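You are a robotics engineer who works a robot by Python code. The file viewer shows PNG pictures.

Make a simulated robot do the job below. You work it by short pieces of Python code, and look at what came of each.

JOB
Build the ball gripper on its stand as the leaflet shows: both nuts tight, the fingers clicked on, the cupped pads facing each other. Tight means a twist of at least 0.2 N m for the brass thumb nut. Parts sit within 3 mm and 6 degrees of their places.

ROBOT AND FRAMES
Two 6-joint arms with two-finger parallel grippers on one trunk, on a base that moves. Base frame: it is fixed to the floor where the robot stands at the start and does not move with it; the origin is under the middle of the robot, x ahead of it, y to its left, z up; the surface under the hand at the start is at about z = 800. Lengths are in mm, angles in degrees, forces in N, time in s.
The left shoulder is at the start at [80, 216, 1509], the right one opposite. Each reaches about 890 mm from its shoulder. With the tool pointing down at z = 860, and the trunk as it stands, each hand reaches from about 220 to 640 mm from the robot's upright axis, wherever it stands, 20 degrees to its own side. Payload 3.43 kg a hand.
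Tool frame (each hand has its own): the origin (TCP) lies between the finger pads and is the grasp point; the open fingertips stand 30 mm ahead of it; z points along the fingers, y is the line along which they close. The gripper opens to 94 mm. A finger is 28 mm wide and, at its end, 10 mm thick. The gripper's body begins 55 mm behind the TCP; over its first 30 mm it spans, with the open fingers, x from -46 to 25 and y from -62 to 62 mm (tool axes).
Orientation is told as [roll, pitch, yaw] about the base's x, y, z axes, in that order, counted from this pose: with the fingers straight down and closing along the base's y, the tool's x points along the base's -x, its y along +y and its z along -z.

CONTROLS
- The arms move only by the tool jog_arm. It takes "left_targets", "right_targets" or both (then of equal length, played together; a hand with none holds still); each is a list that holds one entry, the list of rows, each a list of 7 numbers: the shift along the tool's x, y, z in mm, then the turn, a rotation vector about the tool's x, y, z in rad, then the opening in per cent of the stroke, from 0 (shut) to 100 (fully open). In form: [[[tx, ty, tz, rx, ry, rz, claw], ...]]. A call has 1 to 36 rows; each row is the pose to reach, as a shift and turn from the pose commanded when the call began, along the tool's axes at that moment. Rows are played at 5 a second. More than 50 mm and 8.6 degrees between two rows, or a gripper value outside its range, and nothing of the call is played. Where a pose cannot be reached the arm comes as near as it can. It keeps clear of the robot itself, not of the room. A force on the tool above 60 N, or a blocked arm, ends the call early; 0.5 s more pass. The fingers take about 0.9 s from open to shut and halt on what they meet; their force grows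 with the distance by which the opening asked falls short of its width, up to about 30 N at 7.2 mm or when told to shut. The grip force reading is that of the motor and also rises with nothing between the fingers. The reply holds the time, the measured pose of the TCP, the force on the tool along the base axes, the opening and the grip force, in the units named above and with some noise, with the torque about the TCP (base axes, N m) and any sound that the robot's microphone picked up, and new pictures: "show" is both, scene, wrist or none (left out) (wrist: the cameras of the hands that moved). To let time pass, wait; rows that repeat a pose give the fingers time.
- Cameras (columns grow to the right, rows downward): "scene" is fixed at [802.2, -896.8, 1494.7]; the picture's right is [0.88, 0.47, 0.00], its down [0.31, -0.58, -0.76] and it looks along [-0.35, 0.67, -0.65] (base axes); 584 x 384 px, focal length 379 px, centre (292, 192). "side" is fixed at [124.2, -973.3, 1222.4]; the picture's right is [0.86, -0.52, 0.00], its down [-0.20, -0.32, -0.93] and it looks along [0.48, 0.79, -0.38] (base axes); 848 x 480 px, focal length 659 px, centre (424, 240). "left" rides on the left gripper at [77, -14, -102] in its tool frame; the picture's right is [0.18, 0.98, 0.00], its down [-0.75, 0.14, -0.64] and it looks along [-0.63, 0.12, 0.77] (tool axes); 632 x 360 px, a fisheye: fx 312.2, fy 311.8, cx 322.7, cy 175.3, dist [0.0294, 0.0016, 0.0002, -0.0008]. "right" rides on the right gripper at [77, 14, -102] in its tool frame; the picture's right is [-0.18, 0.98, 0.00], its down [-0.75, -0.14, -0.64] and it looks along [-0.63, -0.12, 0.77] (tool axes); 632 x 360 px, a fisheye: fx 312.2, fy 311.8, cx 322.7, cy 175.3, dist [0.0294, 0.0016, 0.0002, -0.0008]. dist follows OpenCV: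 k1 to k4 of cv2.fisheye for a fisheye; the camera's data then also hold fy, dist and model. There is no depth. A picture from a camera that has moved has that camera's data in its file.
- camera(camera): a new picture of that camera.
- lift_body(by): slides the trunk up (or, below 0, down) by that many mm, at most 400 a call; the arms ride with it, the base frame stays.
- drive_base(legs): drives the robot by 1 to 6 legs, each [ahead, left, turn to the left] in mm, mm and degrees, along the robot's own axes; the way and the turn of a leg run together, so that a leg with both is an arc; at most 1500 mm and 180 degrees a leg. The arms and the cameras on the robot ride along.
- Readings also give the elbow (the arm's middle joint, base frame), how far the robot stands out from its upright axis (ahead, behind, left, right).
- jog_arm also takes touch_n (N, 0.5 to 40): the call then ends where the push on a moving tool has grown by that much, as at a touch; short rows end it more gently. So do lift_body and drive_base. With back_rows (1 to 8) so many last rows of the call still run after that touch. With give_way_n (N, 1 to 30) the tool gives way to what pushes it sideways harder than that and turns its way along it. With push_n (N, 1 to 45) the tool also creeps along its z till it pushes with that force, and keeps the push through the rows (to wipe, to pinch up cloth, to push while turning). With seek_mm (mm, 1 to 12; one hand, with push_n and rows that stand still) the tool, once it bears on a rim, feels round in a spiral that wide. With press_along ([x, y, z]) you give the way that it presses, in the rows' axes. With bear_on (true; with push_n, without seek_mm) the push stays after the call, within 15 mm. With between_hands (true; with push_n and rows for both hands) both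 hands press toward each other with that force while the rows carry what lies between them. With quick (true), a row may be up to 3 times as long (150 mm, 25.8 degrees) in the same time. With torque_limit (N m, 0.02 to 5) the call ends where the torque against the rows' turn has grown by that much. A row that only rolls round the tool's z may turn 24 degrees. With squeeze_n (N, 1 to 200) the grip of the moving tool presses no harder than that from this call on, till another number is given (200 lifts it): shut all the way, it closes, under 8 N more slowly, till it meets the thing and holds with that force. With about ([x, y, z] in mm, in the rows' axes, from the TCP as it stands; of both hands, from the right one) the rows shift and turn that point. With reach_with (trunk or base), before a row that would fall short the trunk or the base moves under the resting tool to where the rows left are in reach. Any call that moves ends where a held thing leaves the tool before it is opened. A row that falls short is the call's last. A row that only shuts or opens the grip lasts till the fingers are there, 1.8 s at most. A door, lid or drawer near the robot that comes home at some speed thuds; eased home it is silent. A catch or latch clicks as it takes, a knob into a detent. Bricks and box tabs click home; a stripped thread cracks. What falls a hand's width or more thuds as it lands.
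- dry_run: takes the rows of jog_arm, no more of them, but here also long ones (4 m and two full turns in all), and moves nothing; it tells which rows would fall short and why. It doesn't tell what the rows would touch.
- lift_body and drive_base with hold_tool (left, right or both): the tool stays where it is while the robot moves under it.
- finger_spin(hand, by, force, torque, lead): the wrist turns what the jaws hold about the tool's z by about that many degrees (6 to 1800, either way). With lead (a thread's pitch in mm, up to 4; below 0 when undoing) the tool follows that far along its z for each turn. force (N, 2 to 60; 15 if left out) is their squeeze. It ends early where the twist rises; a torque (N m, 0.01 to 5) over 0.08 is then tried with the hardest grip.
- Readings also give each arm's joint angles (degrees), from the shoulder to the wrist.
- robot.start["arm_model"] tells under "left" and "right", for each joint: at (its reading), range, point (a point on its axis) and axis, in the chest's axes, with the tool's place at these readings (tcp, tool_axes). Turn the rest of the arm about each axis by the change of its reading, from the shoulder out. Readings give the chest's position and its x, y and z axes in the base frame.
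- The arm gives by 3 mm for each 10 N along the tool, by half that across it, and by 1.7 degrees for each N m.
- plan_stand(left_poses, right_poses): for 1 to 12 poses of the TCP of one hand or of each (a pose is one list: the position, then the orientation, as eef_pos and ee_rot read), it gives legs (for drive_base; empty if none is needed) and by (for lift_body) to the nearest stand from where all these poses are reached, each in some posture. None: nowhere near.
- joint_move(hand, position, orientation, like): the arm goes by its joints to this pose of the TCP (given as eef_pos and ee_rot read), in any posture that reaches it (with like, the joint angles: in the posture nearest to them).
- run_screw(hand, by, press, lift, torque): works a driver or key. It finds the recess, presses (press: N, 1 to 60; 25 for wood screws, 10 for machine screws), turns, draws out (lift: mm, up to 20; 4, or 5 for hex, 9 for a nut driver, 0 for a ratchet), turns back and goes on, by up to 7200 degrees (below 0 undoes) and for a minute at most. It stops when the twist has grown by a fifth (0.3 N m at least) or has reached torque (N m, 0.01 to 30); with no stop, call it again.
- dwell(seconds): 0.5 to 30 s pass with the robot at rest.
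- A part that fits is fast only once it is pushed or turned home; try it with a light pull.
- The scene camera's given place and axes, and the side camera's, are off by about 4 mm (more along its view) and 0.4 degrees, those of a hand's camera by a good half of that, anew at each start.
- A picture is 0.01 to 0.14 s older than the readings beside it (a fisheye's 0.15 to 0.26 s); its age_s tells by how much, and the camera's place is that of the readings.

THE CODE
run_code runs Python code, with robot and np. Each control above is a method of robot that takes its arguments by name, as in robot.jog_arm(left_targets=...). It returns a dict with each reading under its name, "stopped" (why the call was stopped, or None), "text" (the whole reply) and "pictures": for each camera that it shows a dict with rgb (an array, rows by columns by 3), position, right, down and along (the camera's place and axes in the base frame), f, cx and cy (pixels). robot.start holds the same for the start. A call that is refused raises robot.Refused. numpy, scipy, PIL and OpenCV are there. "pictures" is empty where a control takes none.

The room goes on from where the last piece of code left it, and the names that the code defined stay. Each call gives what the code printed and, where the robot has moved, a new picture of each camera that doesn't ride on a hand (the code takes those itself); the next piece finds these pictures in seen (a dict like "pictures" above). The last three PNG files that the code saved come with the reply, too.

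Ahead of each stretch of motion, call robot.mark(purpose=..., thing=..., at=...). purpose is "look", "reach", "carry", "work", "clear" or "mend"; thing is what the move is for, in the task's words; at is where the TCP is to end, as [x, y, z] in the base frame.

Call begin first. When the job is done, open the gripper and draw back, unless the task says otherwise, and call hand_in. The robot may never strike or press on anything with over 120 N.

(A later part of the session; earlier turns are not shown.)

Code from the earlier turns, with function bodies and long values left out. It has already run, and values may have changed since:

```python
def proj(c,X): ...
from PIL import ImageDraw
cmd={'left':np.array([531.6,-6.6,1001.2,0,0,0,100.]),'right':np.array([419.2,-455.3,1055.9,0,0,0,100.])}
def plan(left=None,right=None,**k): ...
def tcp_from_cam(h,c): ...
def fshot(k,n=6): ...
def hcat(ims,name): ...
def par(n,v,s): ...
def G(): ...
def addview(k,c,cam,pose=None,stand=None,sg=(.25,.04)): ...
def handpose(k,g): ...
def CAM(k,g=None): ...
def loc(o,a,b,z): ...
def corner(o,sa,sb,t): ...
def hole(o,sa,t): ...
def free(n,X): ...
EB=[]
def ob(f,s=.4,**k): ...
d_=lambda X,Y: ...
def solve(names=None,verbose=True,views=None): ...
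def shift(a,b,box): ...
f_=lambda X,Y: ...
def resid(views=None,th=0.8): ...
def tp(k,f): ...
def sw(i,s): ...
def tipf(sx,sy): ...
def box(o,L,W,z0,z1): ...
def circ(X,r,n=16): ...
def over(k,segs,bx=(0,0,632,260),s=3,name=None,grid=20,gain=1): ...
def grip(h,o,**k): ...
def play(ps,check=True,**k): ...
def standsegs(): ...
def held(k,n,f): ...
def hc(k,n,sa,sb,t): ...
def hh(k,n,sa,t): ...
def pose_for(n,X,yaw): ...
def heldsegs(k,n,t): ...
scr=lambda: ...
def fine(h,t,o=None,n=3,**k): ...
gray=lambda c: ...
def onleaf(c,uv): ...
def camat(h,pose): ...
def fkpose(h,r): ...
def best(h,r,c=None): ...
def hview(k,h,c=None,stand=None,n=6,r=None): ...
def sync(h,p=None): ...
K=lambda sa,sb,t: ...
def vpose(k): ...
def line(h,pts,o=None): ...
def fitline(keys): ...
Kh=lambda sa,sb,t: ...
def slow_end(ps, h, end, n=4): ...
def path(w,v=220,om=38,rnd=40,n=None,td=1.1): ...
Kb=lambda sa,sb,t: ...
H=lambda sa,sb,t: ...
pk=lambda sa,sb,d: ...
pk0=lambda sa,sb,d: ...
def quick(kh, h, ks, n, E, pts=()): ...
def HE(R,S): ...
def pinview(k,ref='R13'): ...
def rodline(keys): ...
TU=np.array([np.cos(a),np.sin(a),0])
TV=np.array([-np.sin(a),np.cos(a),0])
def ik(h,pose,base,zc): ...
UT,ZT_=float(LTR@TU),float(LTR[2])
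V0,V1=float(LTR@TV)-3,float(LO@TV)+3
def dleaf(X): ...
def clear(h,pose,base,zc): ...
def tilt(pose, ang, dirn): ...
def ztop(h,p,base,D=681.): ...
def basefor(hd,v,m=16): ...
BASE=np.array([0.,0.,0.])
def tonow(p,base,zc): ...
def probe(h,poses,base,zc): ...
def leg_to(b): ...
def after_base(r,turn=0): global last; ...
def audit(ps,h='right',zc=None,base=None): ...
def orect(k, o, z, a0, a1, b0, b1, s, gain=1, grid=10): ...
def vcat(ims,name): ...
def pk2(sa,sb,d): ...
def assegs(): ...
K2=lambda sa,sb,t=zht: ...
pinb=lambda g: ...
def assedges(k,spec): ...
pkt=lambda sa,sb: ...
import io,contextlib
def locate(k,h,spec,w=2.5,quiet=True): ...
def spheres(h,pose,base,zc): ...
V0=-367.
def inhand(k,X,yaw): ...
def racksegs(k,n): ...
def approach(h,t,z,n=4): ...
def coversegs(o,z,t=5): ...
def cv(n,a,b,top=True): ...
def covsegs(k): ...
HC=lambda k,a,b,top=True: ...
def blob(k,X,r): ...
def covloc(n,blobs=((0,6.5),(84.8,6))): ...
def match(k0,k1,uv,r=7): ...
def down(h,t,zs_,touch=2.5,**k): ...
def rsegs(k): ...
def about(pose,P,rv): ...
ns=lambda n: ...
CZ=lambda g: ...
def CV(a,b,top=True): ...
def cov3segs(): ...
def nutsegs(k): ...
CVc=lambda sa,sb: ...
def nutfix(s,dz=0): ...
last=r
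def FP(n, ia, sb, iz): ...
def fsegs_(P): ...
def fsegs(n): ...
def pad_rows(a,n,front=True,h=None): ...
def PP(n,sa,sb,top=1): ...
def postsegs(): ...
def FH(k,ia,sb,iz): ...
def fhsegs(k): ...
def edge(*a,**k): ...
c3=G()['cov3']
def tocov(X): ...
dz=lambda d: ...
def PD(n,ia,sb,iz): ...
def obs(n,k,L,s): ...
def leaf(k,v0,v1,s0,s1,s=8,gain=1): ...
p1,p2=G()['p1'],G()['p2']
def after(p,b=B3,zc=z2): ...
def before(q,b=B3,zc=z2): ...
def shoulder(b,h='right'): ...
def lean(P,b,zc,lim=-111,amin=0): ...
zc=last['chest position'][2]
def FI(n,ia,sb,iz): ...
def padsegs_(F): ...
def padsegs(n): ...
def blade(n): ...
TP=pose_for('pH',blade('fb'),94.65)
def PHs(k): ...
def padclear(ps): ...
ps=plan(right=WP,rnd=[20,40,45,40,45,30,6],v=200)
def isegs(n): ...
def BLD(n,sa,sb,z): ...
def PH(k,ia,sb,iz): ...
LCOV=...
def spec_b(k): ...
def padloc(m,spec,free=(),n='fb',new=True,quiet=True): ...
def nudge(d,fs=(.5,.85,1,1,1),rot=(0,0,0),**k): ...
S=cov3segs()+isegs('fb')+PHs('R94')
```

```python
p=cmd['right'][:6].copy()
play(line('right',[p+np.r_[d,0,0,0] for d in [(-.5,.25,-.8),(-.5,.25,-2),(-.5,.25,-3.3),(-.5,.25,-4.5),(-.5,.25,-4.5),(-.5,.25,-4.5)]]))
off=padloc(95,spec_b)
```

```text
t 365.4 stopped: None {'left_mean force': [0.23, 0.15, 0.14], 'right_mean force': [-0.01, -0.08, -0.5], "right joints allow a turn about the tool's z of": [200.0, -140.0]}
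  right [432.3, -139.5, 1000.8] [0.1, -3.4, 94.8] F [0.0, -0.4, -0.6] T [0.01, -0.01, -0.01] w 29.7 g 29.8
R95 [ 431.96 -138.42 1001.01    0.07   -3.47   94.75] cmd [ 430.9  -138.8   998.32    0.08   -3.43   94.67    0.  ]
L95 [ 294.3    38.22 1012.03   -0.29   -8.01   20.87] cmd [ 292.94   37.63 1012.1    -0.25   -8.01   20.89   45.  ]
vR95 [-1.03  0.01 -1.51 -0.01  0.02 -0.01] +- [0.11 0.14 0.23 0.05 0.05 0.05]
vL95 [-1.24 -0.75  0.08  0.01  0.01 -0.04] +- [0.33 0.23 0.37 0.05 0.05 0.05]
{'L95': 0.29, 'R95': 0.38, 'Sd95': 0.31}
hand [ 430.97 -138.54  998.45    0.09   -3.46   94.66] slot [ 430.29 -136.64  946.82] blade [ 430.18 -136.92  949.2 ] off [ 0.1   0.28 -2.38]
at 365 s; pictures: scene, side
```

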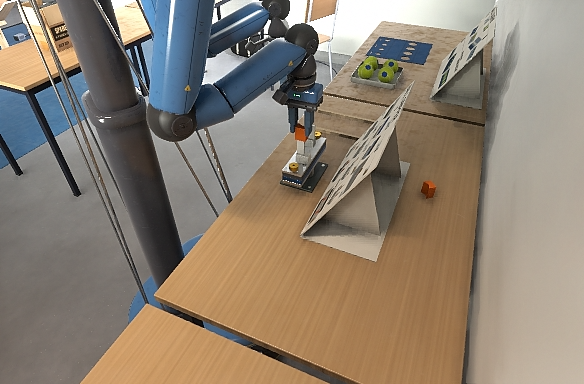

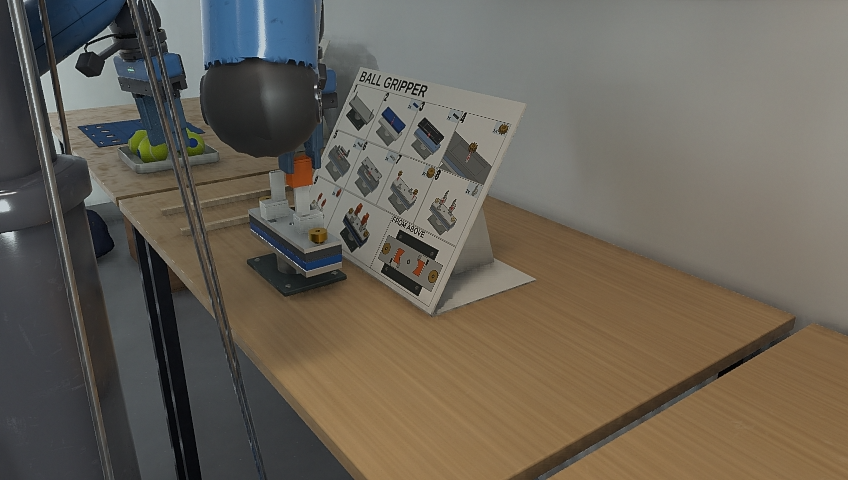

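```python
tt=cmd['right'][:6].copy();tt[:2]-=off[:2]*.7
down('right',tt,(996.5,994,990.5,986.5,982.5,978.5,974.5,971,968,966,964,962),touch=9)
def spec_b2(k):
    R_,L_,S_=spec_b(k);return [R_[i] for i in (0,1,2,6,7,8)],L_[:5]+L_[8:],S_[:3]
off=padloc(96,spec_b2)
S=cov3segs()+isegs('fb')+PHs('R96')
hcat([over('R96',S,(260,20,370,170),6,gain=1.1,grid=10),over('L96',S,(30,50,125,180),7,gain=1.1,grid=10),over('Sd96',S,(275,140,325,240),9,gain=1.3,grid=10)],'a99.png')
```

```text
t 368.0 stopped: None {"right joints allow a turn about the tool's z of": [200.0, -140.0]}
  right [431.0, -141.3, 967.4] [-0.1, -3.7, 94.8] F [0.0, -0.9, 8.6] T [-0.03, -0.05, 0.04] w 29.7 g 29.7
R96 [ 430.15 -141.15  968.63   -0.13   -3.65   94.8 ] cmd [ 430.9  -138.74  962.      0.09   -3.46   94.66    0.  ]
L96 [ 293.67   37.16 1012.87   -0.22   -8.09   20.87] cmd [ 292.94   37.63 1012.1    -0.25   -8.01   20.89   45.  ]
vR96 [-0.16  0.7  -1.33 -0.01  0.02 -0.01] +- [0.12 0.19 0.25 0.05 0.05 0.05]
vL96 [-0.86 -0.07 -0.47  0.03  0.01 -0.02] +- [0.36 0.25 0.41 0.05 0.05 0.05]
{'L96': 0.24, 'R96': 0.32, 'Sd96': 0.24}
hand [ 430.03 -140.58  966.24   -0.11   -3.64   94.71] slot [ 429.51 -138.5   914.62] blade [ 430.18 -136.92  949.2 ] off [ -0.67  -1.58 -34.58]
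at 368 s; pictures: scene, side, a99.png
```

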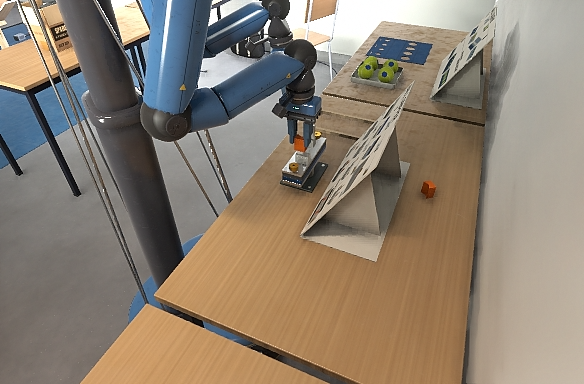

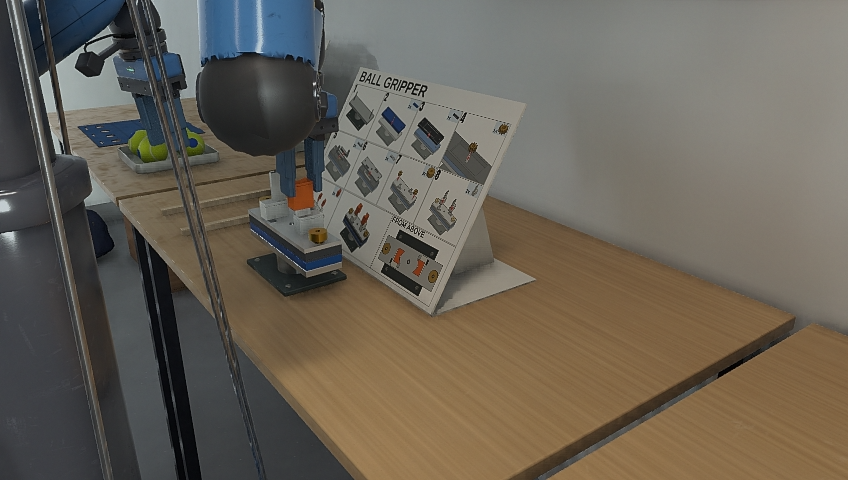

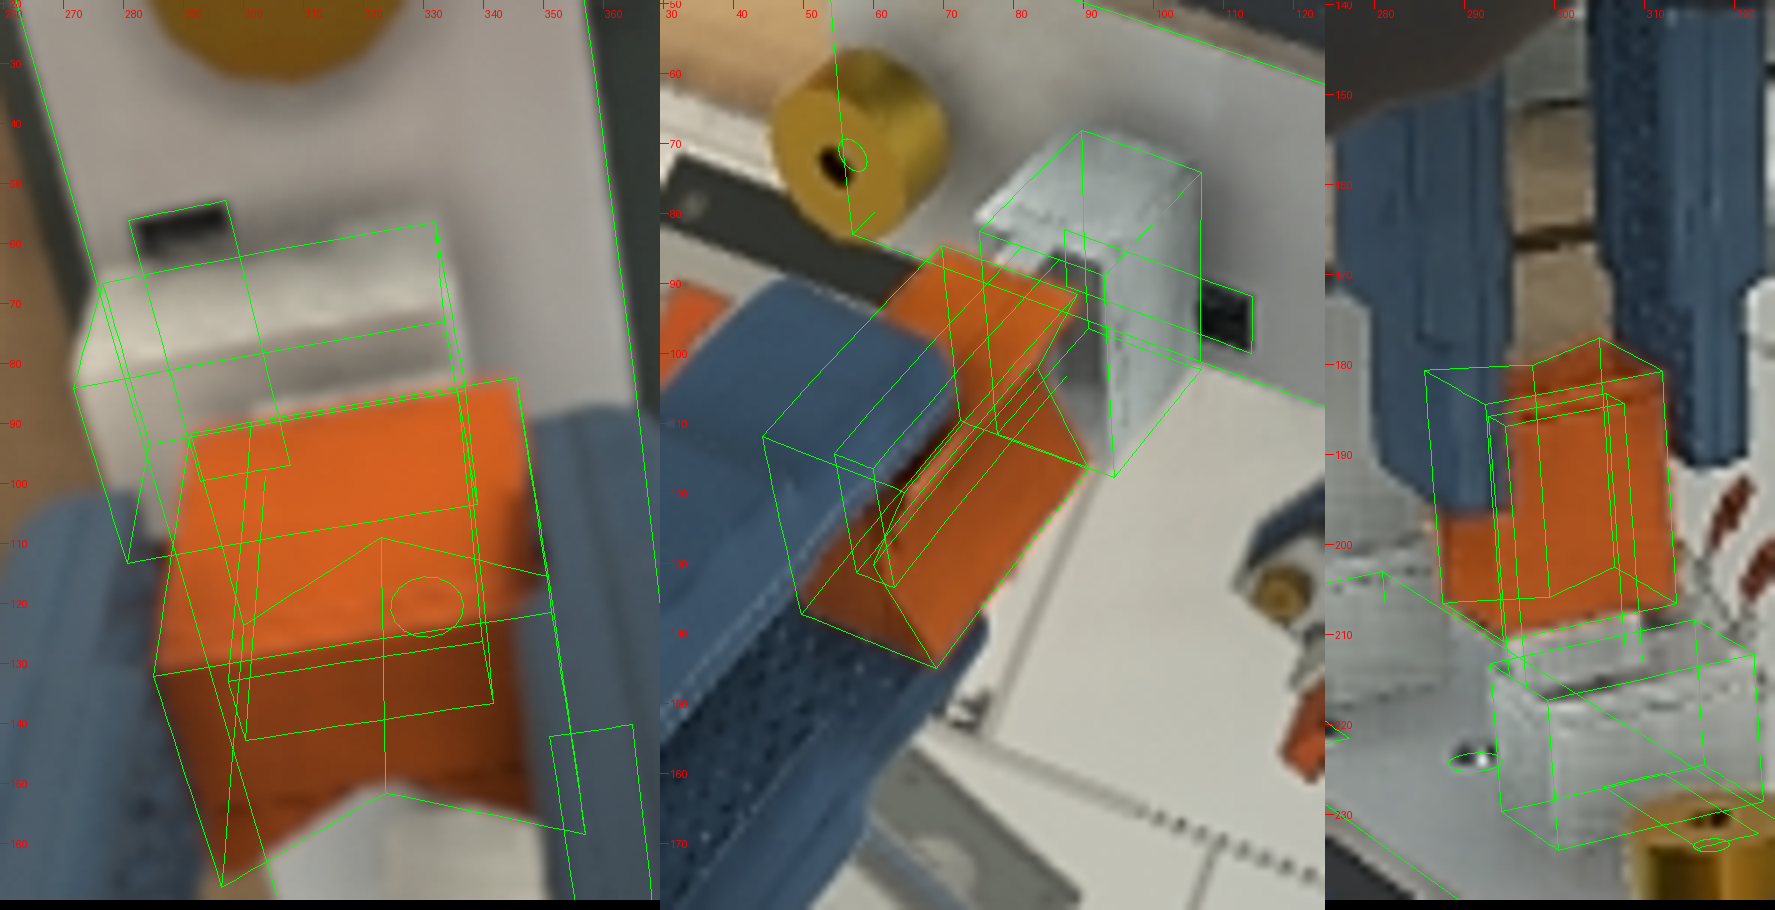

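```python
robot.mark(purpose='work',thing='first cupped pad',at=[430.,-140.,966.])
r=nudge([0,0.2,-3],fs=(.5,1,1,1,1),check=False)
off=padloc(97,spec_b2)
```

```text
t 369.1 stopped: None {'left_mean force': [-0.11, 0.27, 0.05], 'right_mean force': [-0.45, -3.51, 16.22], "right joints allow a turn about the tool's z of": [200.0, -140.0]}
  right [430.1, -140.3, 967.3] [-0.2, -3.7, 94.8] F [-1.5, -3.6, 15.5] T [-0.01, -0.11, -0.02] w 29.7 g 29.9
R97 [ 430.7  -140.27  968.25   -0.25   -3.73   94.79] cmd [ 430.03 -140.38  963.24   -0.11   -3.64   94.71    0.  ]
L97 [ 294.08   36.68 1012.29   -0.2    -8.1    20.87] cmd [ 292.94   37.63 1012.1    -0.25   -8.01   20.89   45.  ]
vR97 [-1.18  0.14 -1.29 -0.01  0.03 -0.02] +- [0.12 0.19 0.25 0.05 0.05 0.05]
vL97 [-1.44 -0.26 -0.42  0.02  0.02 -0.03] +- [0.36 0.26 0.41 0.05 0.05 0.05]
{'L97': 0.23, 'R97': 0.47, 'Sd97': 0.27}
hand [ 429.55 -140.26  965.9    -0.22   -3.72   94.68] slot [ 429.13 -138.1   914.28] blade [ 430.18 -136.92  949.2 ] off [ -1.06  -1.18 -34.92]
at 369 s; pictures: scene, side
```

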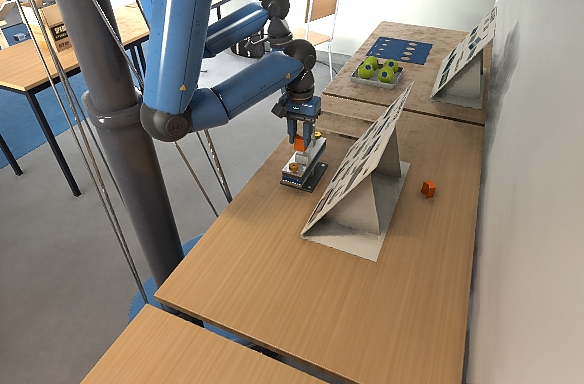

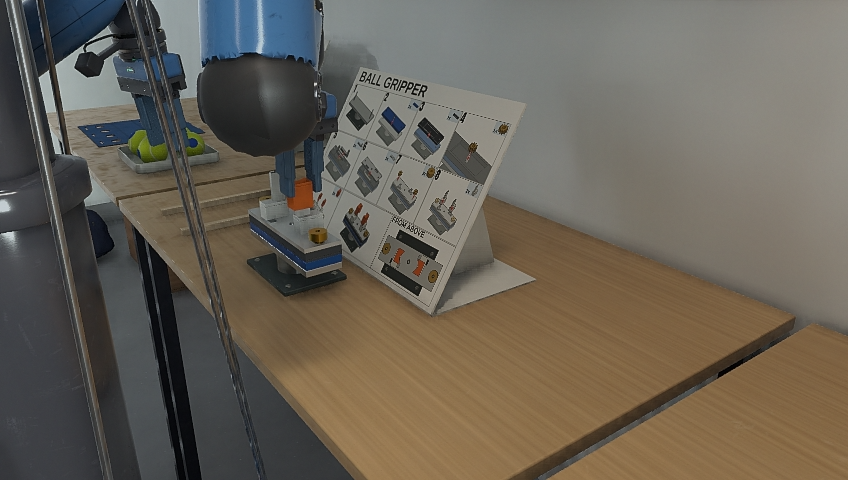

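```python
r=nudge([0,0,7.8],fs=(.4,.8,1,1,1,1,1),check=False)
off=padloc(98,spec_b2)
```

```text
t 370.6 stopped: None {'left_mean force': [0.03, 0.23, -0.44], 'right_mean force': [0.24, -0.27, 0.29], "right joints allow a turn about the tool's z of": [200.0, -140.0]}
  right [428.6, -140.0, 967.9] [-0.2, -3.5, 94.7] F [0.2, 0.8, 0.8] T [-0.01, -0.05, -0.01] w 29.7 g 29.4
R98 [ 429.29 -139.03  968.52   -0.28   -3.51   94.7 ] cmd [ 429.55 -140.26  973.7    -0.22   -3.72   94.68    0.  ]
L98 [ 294.09   37.89 1011.94   -0.26   -7.99   20.88] cmd [ 292.94   37.63 1012.1    -0.25   -8.01   20.89   45.  ]
vR98 [-0.65  0.51 -1.16 -0.01  0.01 -0.01] +- [0.12 0.18 0.24 0.05 0.05 0.05]
vL98 [-0.59 -0.27  0.2   0.01  0.   -0.02] +- [0.36 0.25 0.41 0.05 0.05 0.05]
{'L98': 0.21, 'R98': 0.46, 'Sd98': 0.24}
hand [ 428.68 -138.66  966.3    -0.27   -3.5    94.61] slot [ 428.32 -136.69  914.67] blade [ 430.18 -136.92  949.2 ] off [ -1.87   0.23 -34.53]
at 371 s; pictures: scene, side
```

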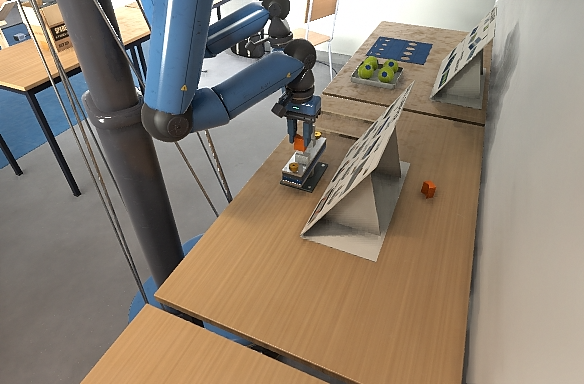

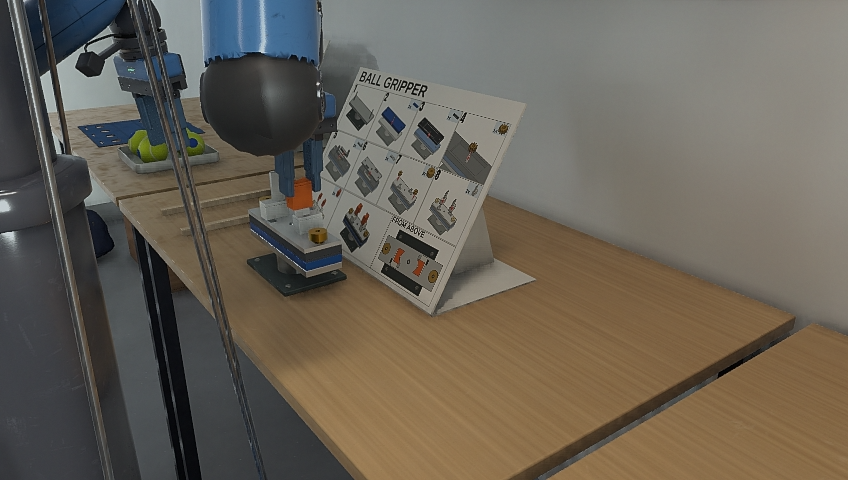

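```python
r=nudge([.8,-.2,1.8],fs=(.7,1,1,1,1),check=False)
off=padloc(99,spec_b2)
S=cov3segs()+isegs('fb')+PHs('R99')
hcat([over('R99',S,(260,20,370,170),6,gain=1.1,grid=10),over('L99',S,(30,50,125,180),7,gain=1.1,grid=10),over('Sd99',S,(275,140,325,240),9,gain=1.3,grid=10)],'a100.png')
```

```text
t 371.7 stopped: None {'left_mean force': [0.04, 0.03, -0.02], 'right_mean force': [-0.05, -0.4, 0.07], "right joints allow a turn about the tool's z of": [200.0, -140.0]}
  right [431.4, -138.4, 971.1] [-0.1, -3.5, 94.7] F [-0.1, 0.0, -0.4] T [-0.03, 0.03, 0.02] w 29.7 g 30.2
R99 [ 431.43 -139.2   970.82   -0.21   -3.48   94.7 ] cmd [ 429.48 -138.86  968.1    -0.27   -3.5    94.61    0.  ]
L99 [ 294.32   37.99 1011.94   -0.25   -8.03   20.88] cmd [ 292.94   37.63 1012.1    -0.25   -8.01   20.89   45.  ]
vR99 [-0.55  0.16 -1.12 -0.01  0.02 -0.01] +- [0.12 0.19 0.25 0.05 0.05 0.05]
vL99 [-0.96 -0.57 -0.06  0.01  0.01 -0.03] +- [0.36 0.25 0.41 0.05 0.05 0.05]
{'L99': 0.23, 'R99': 0.34, 'Sd99': 0.37}
hand [ 430.92 -139.18  968.64   -0.19   -3.47   94.6 ] slot [ 430.48 -137.25  917.01] blade [ 430.18 -136.92  949.2 ] off [  0.3   -0.32 -32.19]
at 372 s; pictures: scene, side, a100.png
```

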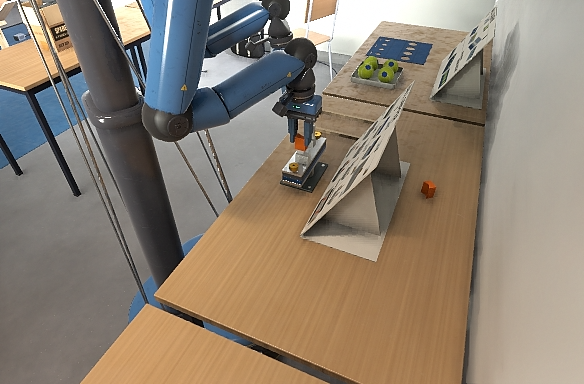

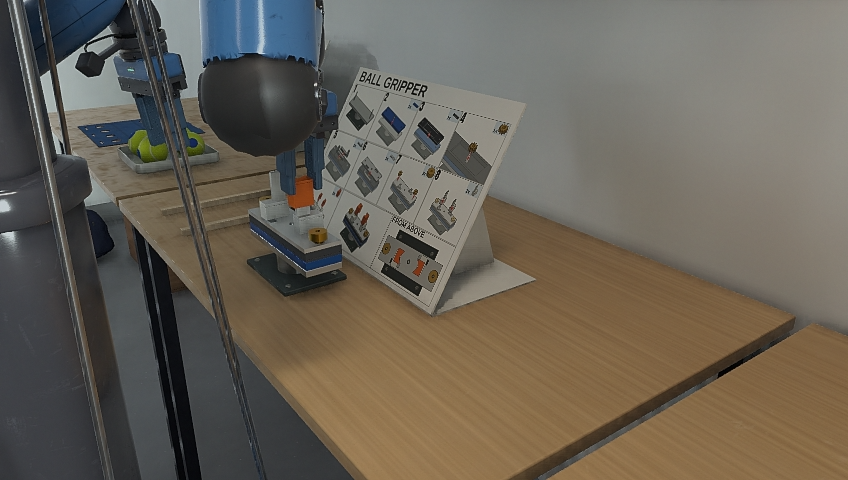

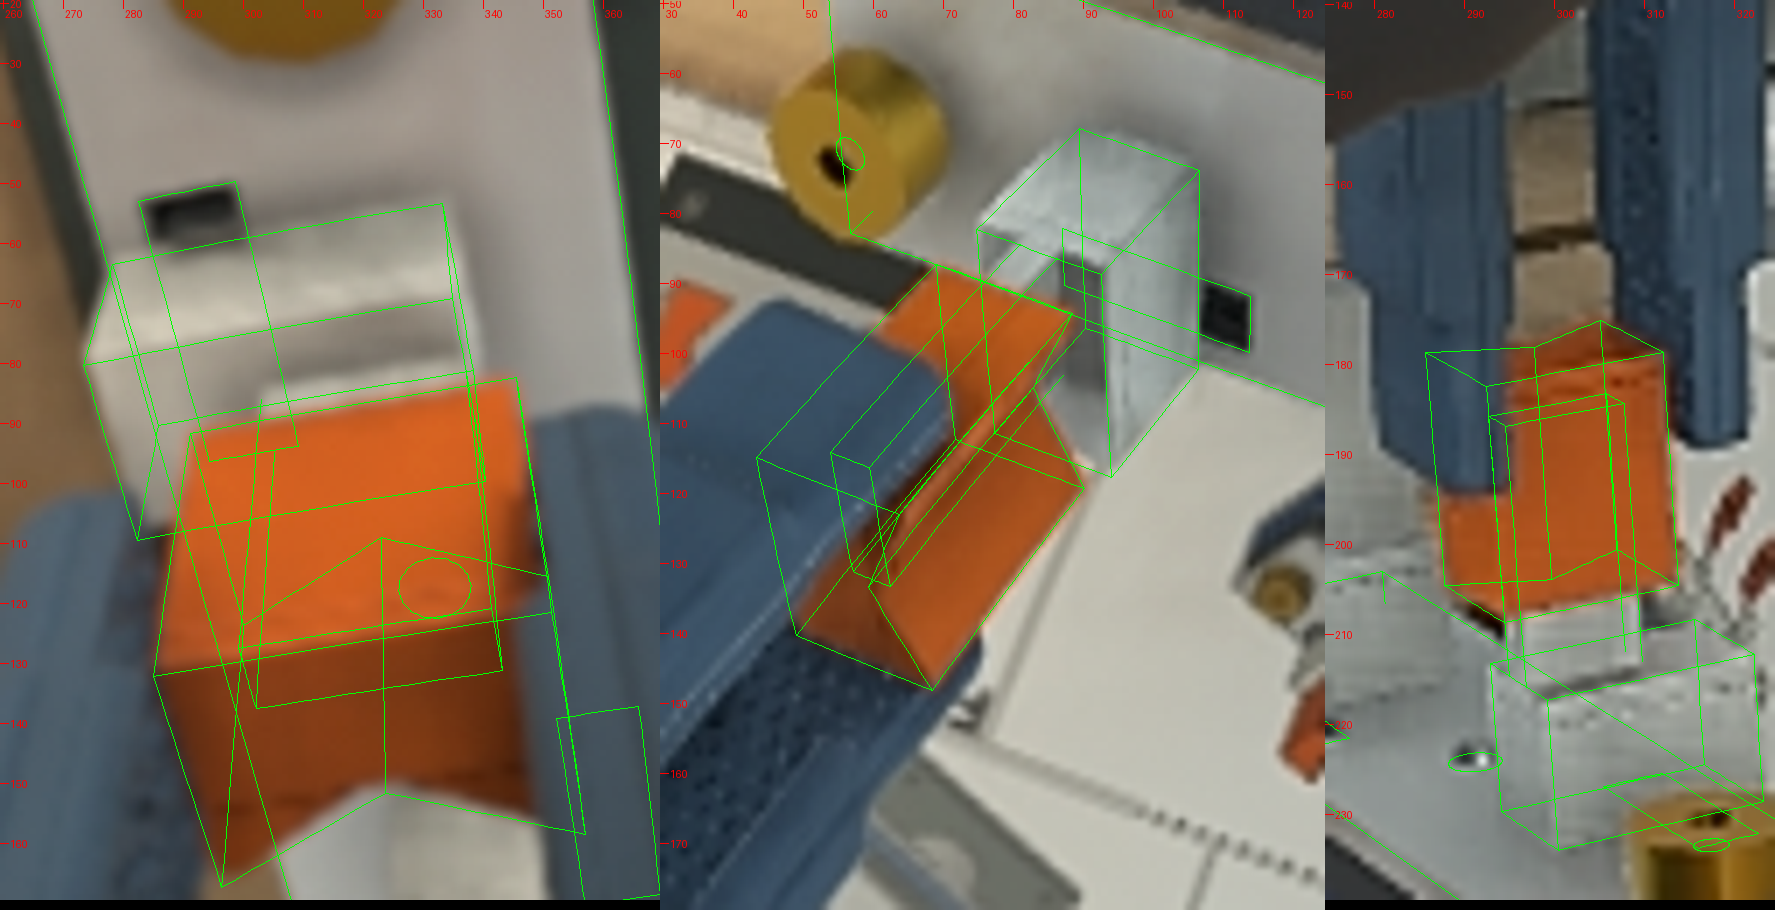

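```python
hcat([leaf('R89',56,-200,0,200,3.2,1),leaf('L89',-150,-367,80,220,4,1.1)],'a101.png')
hcat([leaf('R20',56,-200,0,200,3.2,1),leaf('Sd89',56,-367,0,300,2,1.3)],'a102.png')
hcat([leaf('L0',56,-160,0,120,4,1),leaf('L1',56,-160,0,120,4,1)],'a103.png')
```

```text
at 372 s; pictures: a101.png, a102.png, a103.png
```

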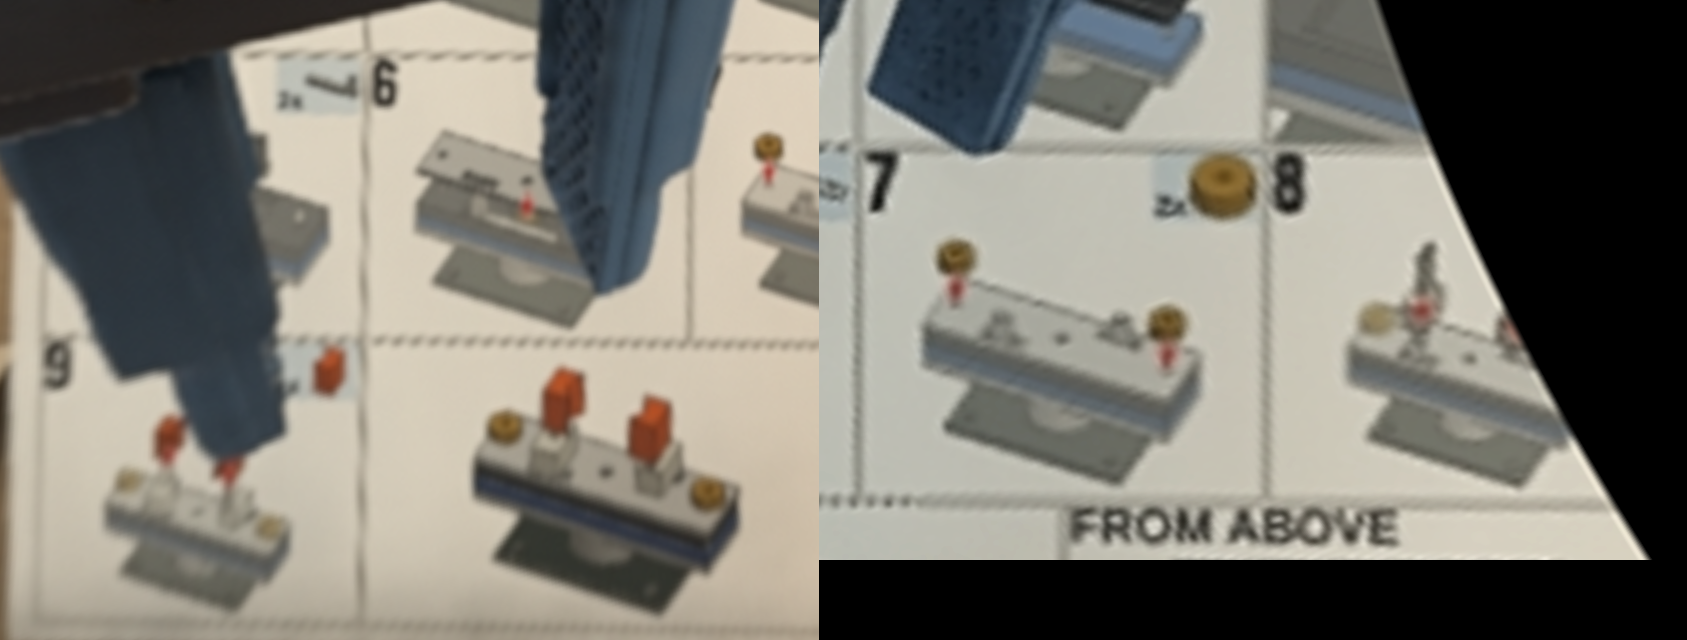

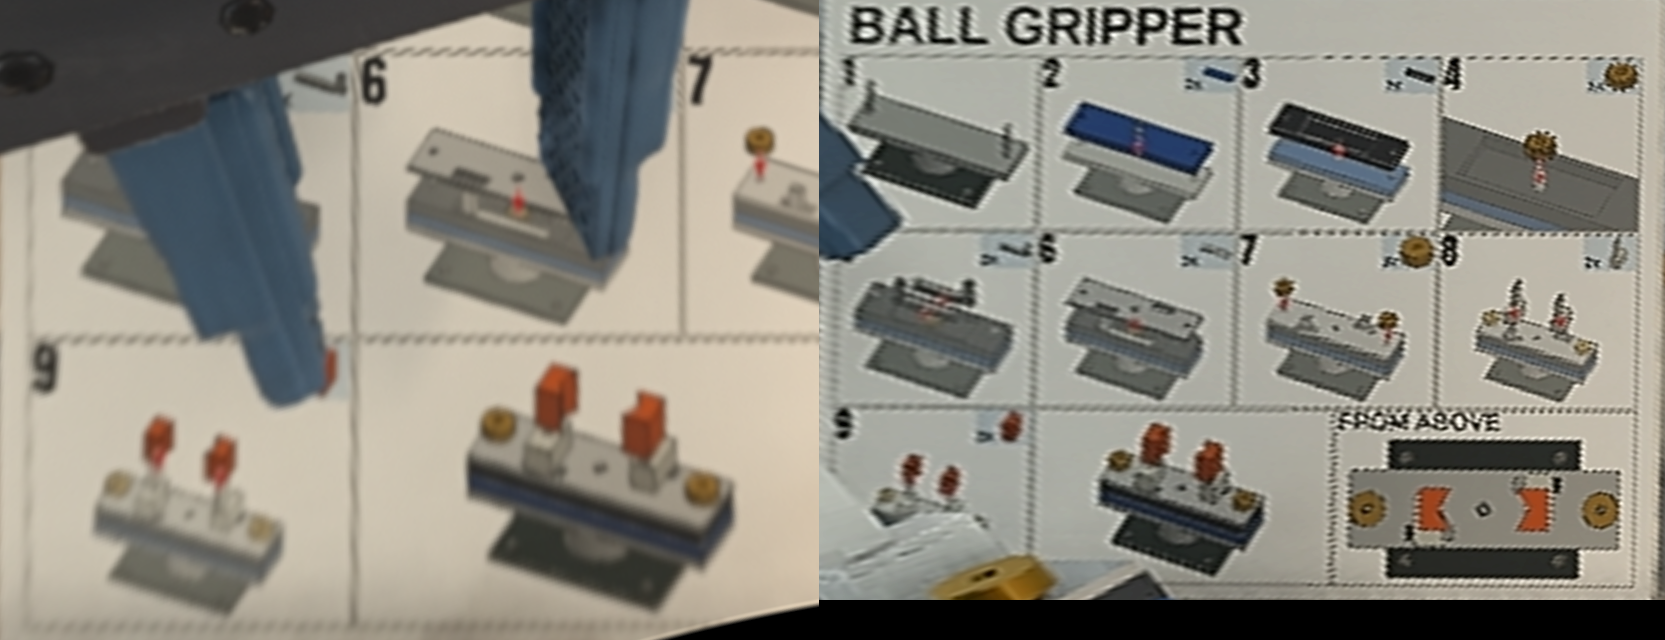

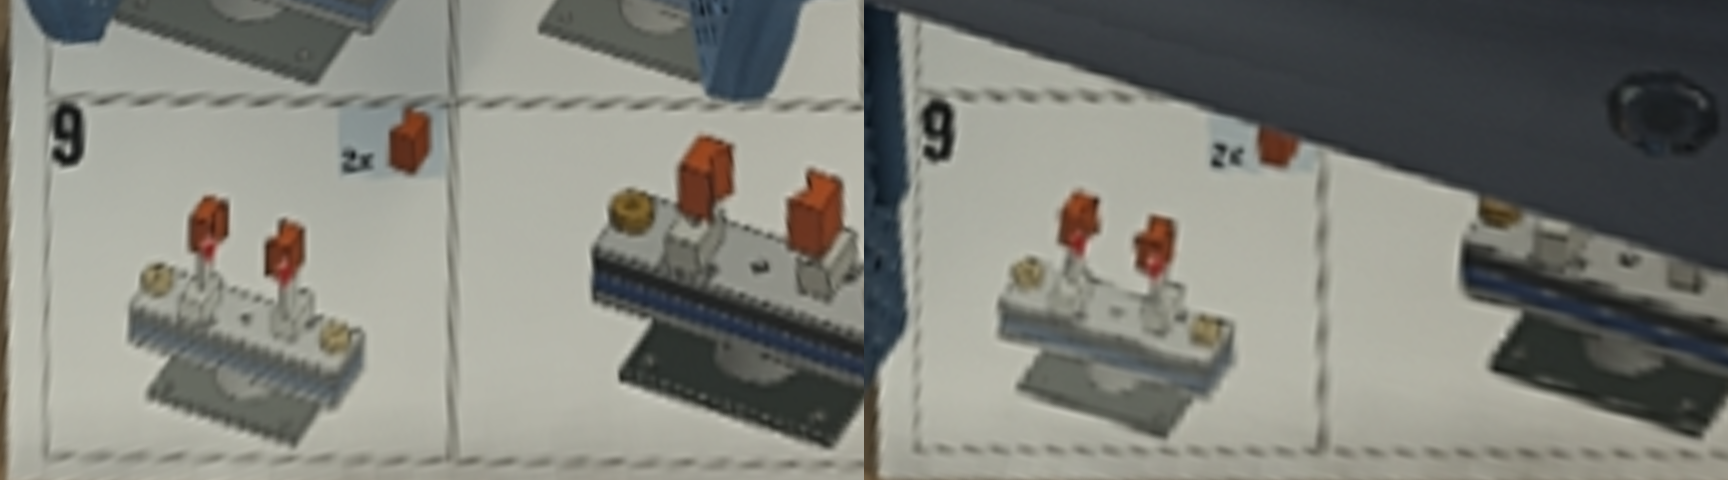

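```python
r=nudge([0,0.3,-4.3],fs=(.4,.75,1,1,1,1),check=False)
off=padloc(100,spec_b2)
```

```text
t 373.0 stopped: None {'left_mean force': [-0.45, 0.04, 0.19], 'right_mean force': [-0.27, 0.03, 3.23], "right joints allow a turn about the tool's z of": [200.0, -140.0]}
  right [431.0, -140.4, 967.8] [-0.3, -3.6, 94.8] F [-0.4, 0.1, 4.5] T [0.0, 0.0, 0.01] w 29.7 g 29.9
R100 [ 430.53 -139.61  968.2    -0.3    -3.54   94.75] cmd [ 430.92 -138.88  964.34   -0.19   -3.47   94.6     0.  ]
L100 [ 294.11   37.9  1011.96   -0.25   -8.03   20.88] cmd [ 292.94   37.63 1012.1    -0.25   -8.01   20.89   45.  ]
vR100 [-0.43  0.51 -1.12 -0.01  0.02 -0.01] +- [0.12 0.19 0.25 0.05 0.05 0.05]
vL100 [-0.93 -0.62 -0.21  0.01  0.01 -0.03] +- [0.35 0.25 0.41 0.05 0.05 0.05]
{'L100': 0.21, 'R100': 0.35, 'Sd100': 0.33}
hand [ 430.13 -139.23  966.02   -0.28   -3.54   94.65] slot [ 429.77 -137.24  914.39] blade [ 430.18 -136.92  949.2 ] off [ -0.41  -0.31 -34.81]
at 373 s; pictures: scene, side
```

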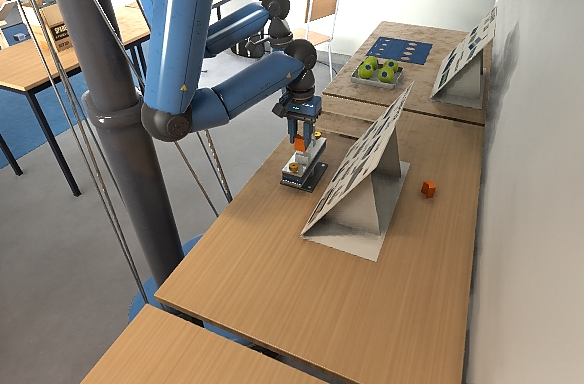

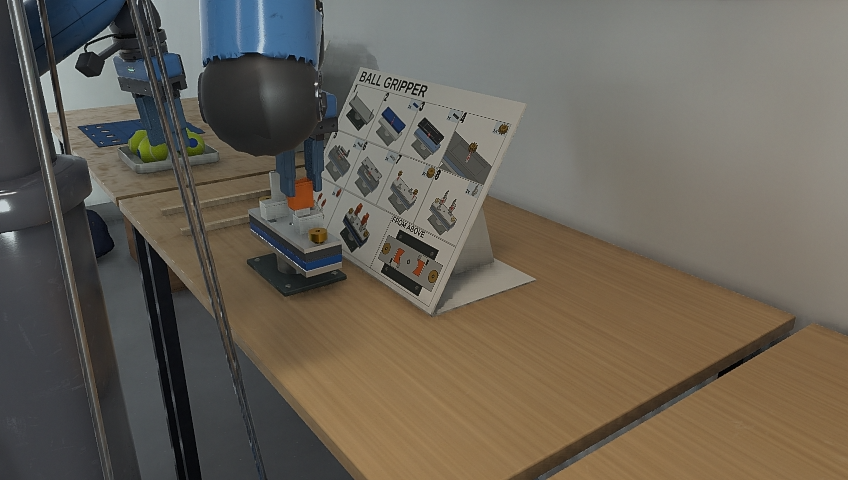

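```python
robot.mark(purpose='clear',thing='first cupped pad',at=[430.,-139.,1000.])
q=cmd['right'].copy();q[2]+=1.2;q[6]=47
play({'right':np.array([q,q,q,q])},check=False)
sync('right');BASE[:2]=last['chest position'][:2]
pose=np.r_[vpose('R92'),30];ctr,rad,_=spheres('right',pose,BASE,zc);c=CAM('Sd92')
im=over('Sd92',[(UT*TU+V0*TV+[0,0,ZT_],UT*TU+V1*TV+[0,0,ZT_])],(350,0,580,150),6,gain=1.4);d=ImageDraw.Draw(im)
for x_,r_ in list(zip(ctr,rad))[:27:2]+[(ctr[25],rad[25])]:
    uv=(proj(c,np.array([x_]))[0]-[350,0]+.5)*6;rr=r_*c['f']/((x_-c['position'])@c['along'])*6;d.ellipse([uv[0]-rr,uv[1]-rr,uv[0]+rr,uv[1]+rr],outline=(255,255,0))
im.save('a104.png')
for a_,z_,pt in ((3,853,0),(2,854,0),(2,854,2),(2,854,3),(2,854,4)):
    GP1=np.r_[loc(p1,a_,0,z_),0,pt,44,48];z1=ztop('right',GP1,BASE,680)
    HV=np.r_[loc(c3,40.5+7-a_,0,z_-801+949.2+7),0,pt,94.6,30]
    print(a_,z_,pt,round(z1,1),clear('right',GP1,BASE,z1),ik('right',HV,BASE,z1)[0].round(1),probe('right',[HV],BASE,z1)[:30])
```

```text
t 374.0 stopped: None {'left_mean force': [-0.09, 0.07, -0.08], 'right_mean force': [0.07, 0.15, 0.25], "right joints allow a turn about the tool's z of": [200.0, -140.0]}
  right [431.9, -140.3, 969.5] [-0.3, -3.6, 94.8] F [0.6, -0.5, -0.8] T [-0.03, -0.03, 0.0] w 44.5 g 0.0
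3 853 0 1498.6 (14.417627918699921, array([ 24.63,  38.06,  24.7 , -62.76,  -8.08])) [ -14.3  -12.2  122.7 -110.5  -19.8] every row is in reach
2 854 0 1498.4 (15.40756952823643, array([ 24.62,  38.19,  24.7 , -62.89,  -8.06])) [ -14.3  -12.   122.7 -110.7  -19.7] every row is in reach
2 854 2 1489.8 (16.277792468426057, array([ 24.51,  39.12,  24.71, -65.81,  -7.95])) [ -14.8  -10.5  123.  -114.4  -19.2] every row is in reach
2 854 3 1485.3 (16.498550656897656, array([ 24.45,  39.59,  24.71, -67.27,  -7.9 ])) [ -15.1   -9.8  123.1 -116.2  -19. ] right hand would fall short: r
2 854 4 1480.6 (16.59049768969591, array([ 24.4 ,  40.07,  24.71, -68.74,  -7.85])) [ -15.3   -9.   123.2 -118.   -18.7] right hand would fall short: r
at 374 s; pictures: scene, side, a104.png
```

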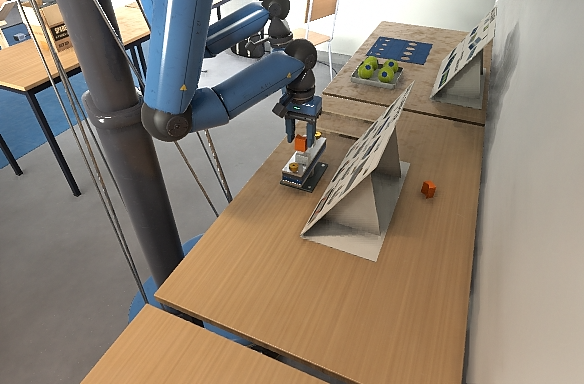

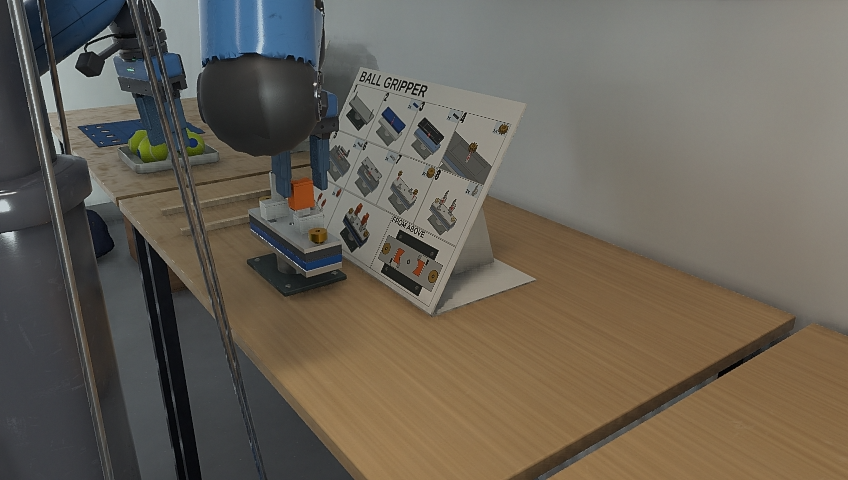

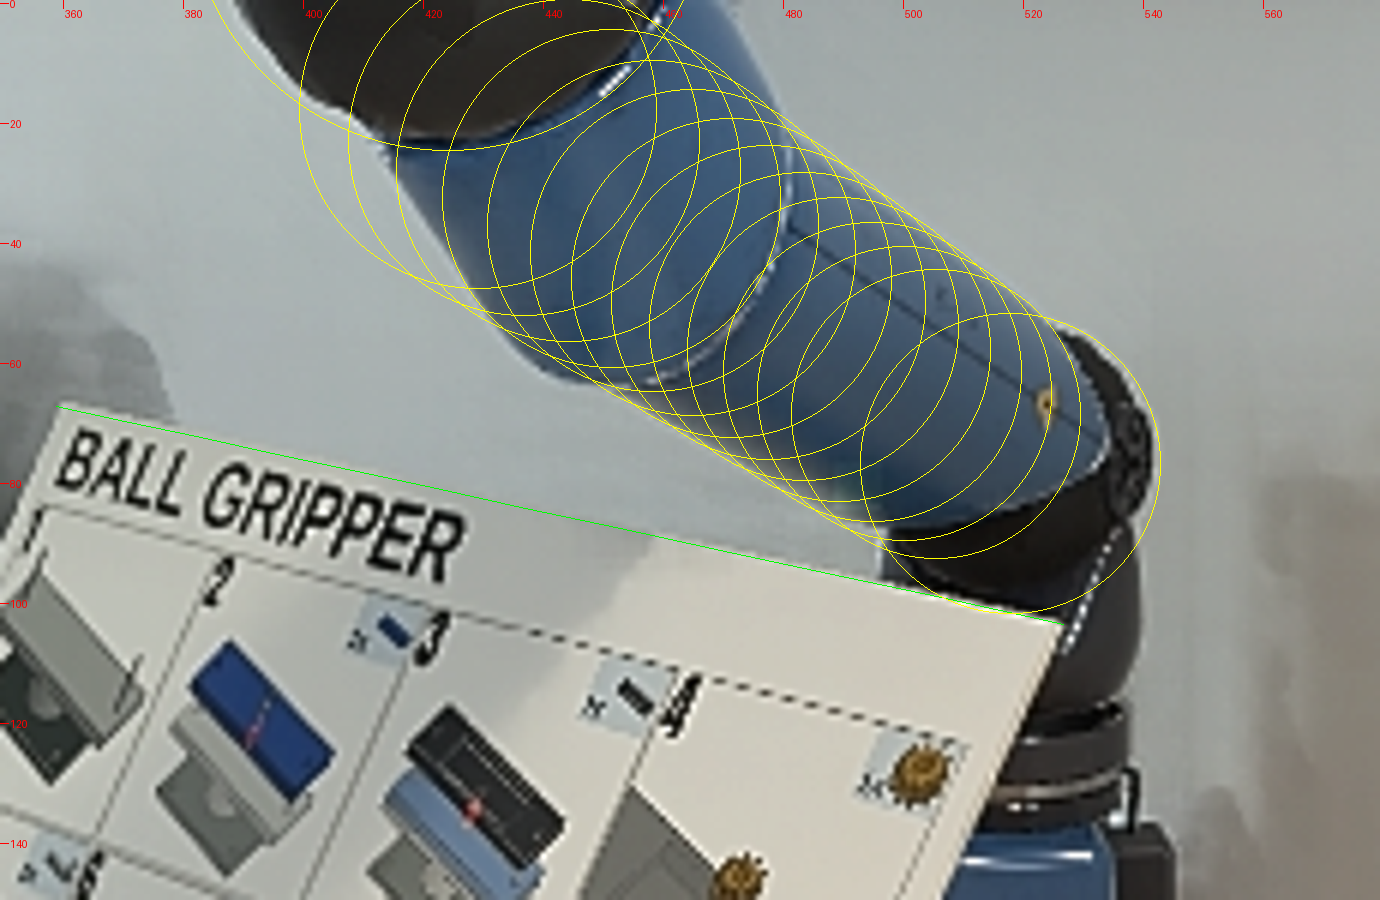

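```python
r=robot.lift_body(by=33.5);after_base(r);zc=last['chest position'][2]
GP1=np.r_[loc(p1,3,0,853),0,0,44,48];print(ztop('right',GP1,BASE,680))
HV1=np.r_[loc(p1,-20,0,880),0,0,44,50]
WP=[np.r_[cmd['right'][:2]+[6,3],1022,0,-3,93,48]]+[lean(w_,BASE,zc) for w_ in ([500,-85,1060,0,0,82,48],[585,-35,1125,0,0,70,48],[700,0,1132,0,0,58,48],[800,25,1105,0,0,48,48],[825,35,990,0,0,44,50])]+[np.r_[loc(p1,-45,0,915),0,0,44,50],HV1]
ps=plan(right=WP,rnd=[10,30,45,40,50,40,15]);ps['right']=np.vstack([ps['right'],ps['right'][-1:]])
print(ps['right'].round(0));audit(ps)
print([round(clear('right',HV1+(GP1-HV1)*f,BASE,zc)[0]) for f in np.linspace(0,1,6)])
hview('R101','right',stand='B3');hview('L101','left',stand='B3');addview('Sd101',fshot('side'),'side')
S=cov3segs()+isegs('fb')+isegs('fa')
hcat([over('R101',S,(260,10,390,200),5,gain=1.1,grid=10),over('Sd101',S,(245,150,345,250),9,gain=1.3,grid=10)],'a105.png')
```

```text
t 375.1 stopped: None {}
  left [295.1, 37.7, 1045.2] [-0.3, -8.0, 21.0] F [-0.1, -0.5, 0.3] T [-0.02, 0.03, 0.03] w 43.1 g 0.0
  right [431.4, -140.8, 1001.2] [-0.3, -3.5, 94.8] F [0.1, 0.5, 0.1] T [-0.02, 0.01, -0.02] w 44.5 g 0.0
[ 125.9  -277.4    60.52] 103.24727918881607 -286.60350545676624 [128.7, -275.2, 60.0] [125.9, -277.4, 1497.8] {'left': array([ 294.88,   37.89, 1045.49,   -0.29,   -8.  ,   20.87,   45.  ]), 'right': array([ 431.97, -139.76, 1001.95,   -0.31,   -3.54,   94.77,   47.  ])}
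1498.9965473873406
[[ 433. -139. 1005.   -0.   -3.   94.   47.]
 [ 441. -134. 1023.   -0.   -3.   92.   48.]
 [ 468. -112. 1040.   -2.   -5.   88.   48.]
 [ 497.  -88. 1059.   -4.   -8.   83.   48.]
 [ 527.  -69. 1081.   -5.  -12.   79.   48.]
 [ 557.  -51. 1104.   -6.  -16.   75.   48.]
 [ 591.  -35. 1121.   -7.  -19.   71.   48.]
 [ 630.  -21. 1128.   -6.  -19.   66.   48.]
 [ 670.   -9. 1130.   -6.  -18.   62.   48.]
 [ 710.    2. 1128.   -4.  -15.   58.   48.]
 [ 748.   12. 1119.   -3.   -9.   54.   48.]
 [ 782.   21. 1104.   -1.   -3.   50.   48.]
 [ 806.   28. 1071.   -0.   -0.   47.   49.]
 [ 816.   31. 1030.    0.    0.   45.   49.]
 [ 820.   33.  989.    0.    0.   44.   50.]
 [ 814.   28.  948.    0.    0.   44.   50.]
 [ 805.   22.  913.    0.    0.   44.   50.]
 [ 795.   12.  893.    0.    0.   44.   50.]
 [ 790.    7.  883.    0.    0.   44.   50.]
 [ 788.    6.  880.    0.    0.   44.   50.]
 [ 788.    6.  880.    0.    0.   44.   50.]
 [ 788.    6.  880.    0.    0.   44.   50.]]
22 [(123, 469, 133, -102), (124, 478, 135, -106), (108, 505, 135, -108), (90, 534, 134, -110), (73, 564, 134, -110), (57, 595, 133, -110), (39, 631, 131, -110), (33, 670, 125, -111), (30, 710, 118, -111), (42, 749, 108, -111), (67, 788, 96, -112), (95, 828, 81, -110), (115, 854, 66, -104), (91, 864, 56, -95), (72, 868, 44, -86), (58, 862, 35, -77), (57, 851, 26, -70), (51, 841, 25, -67), (43, 835, 24, -66), (40, 834, 24, -65), (40, 834, 24, -65), (40, 834, 24, -65)]
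every row is in reach
[41, 35, 29, 24, 18, 13]
R101 [ 431.97 -139.76 1001.95   -0.31   -3.54   94.77] cmd [ 431.97 -139.76 1001.95   -0.31   -3.54   94.77   47.  ]
L101 [ 294.88   37.89 1045.49   -0.29   -8.     20.87] cmd [ 294.88   37.89 1045.49   -0.29   -8.     20.87   45.  ]
at 375 s; pictures: scene, side, a105.png
```

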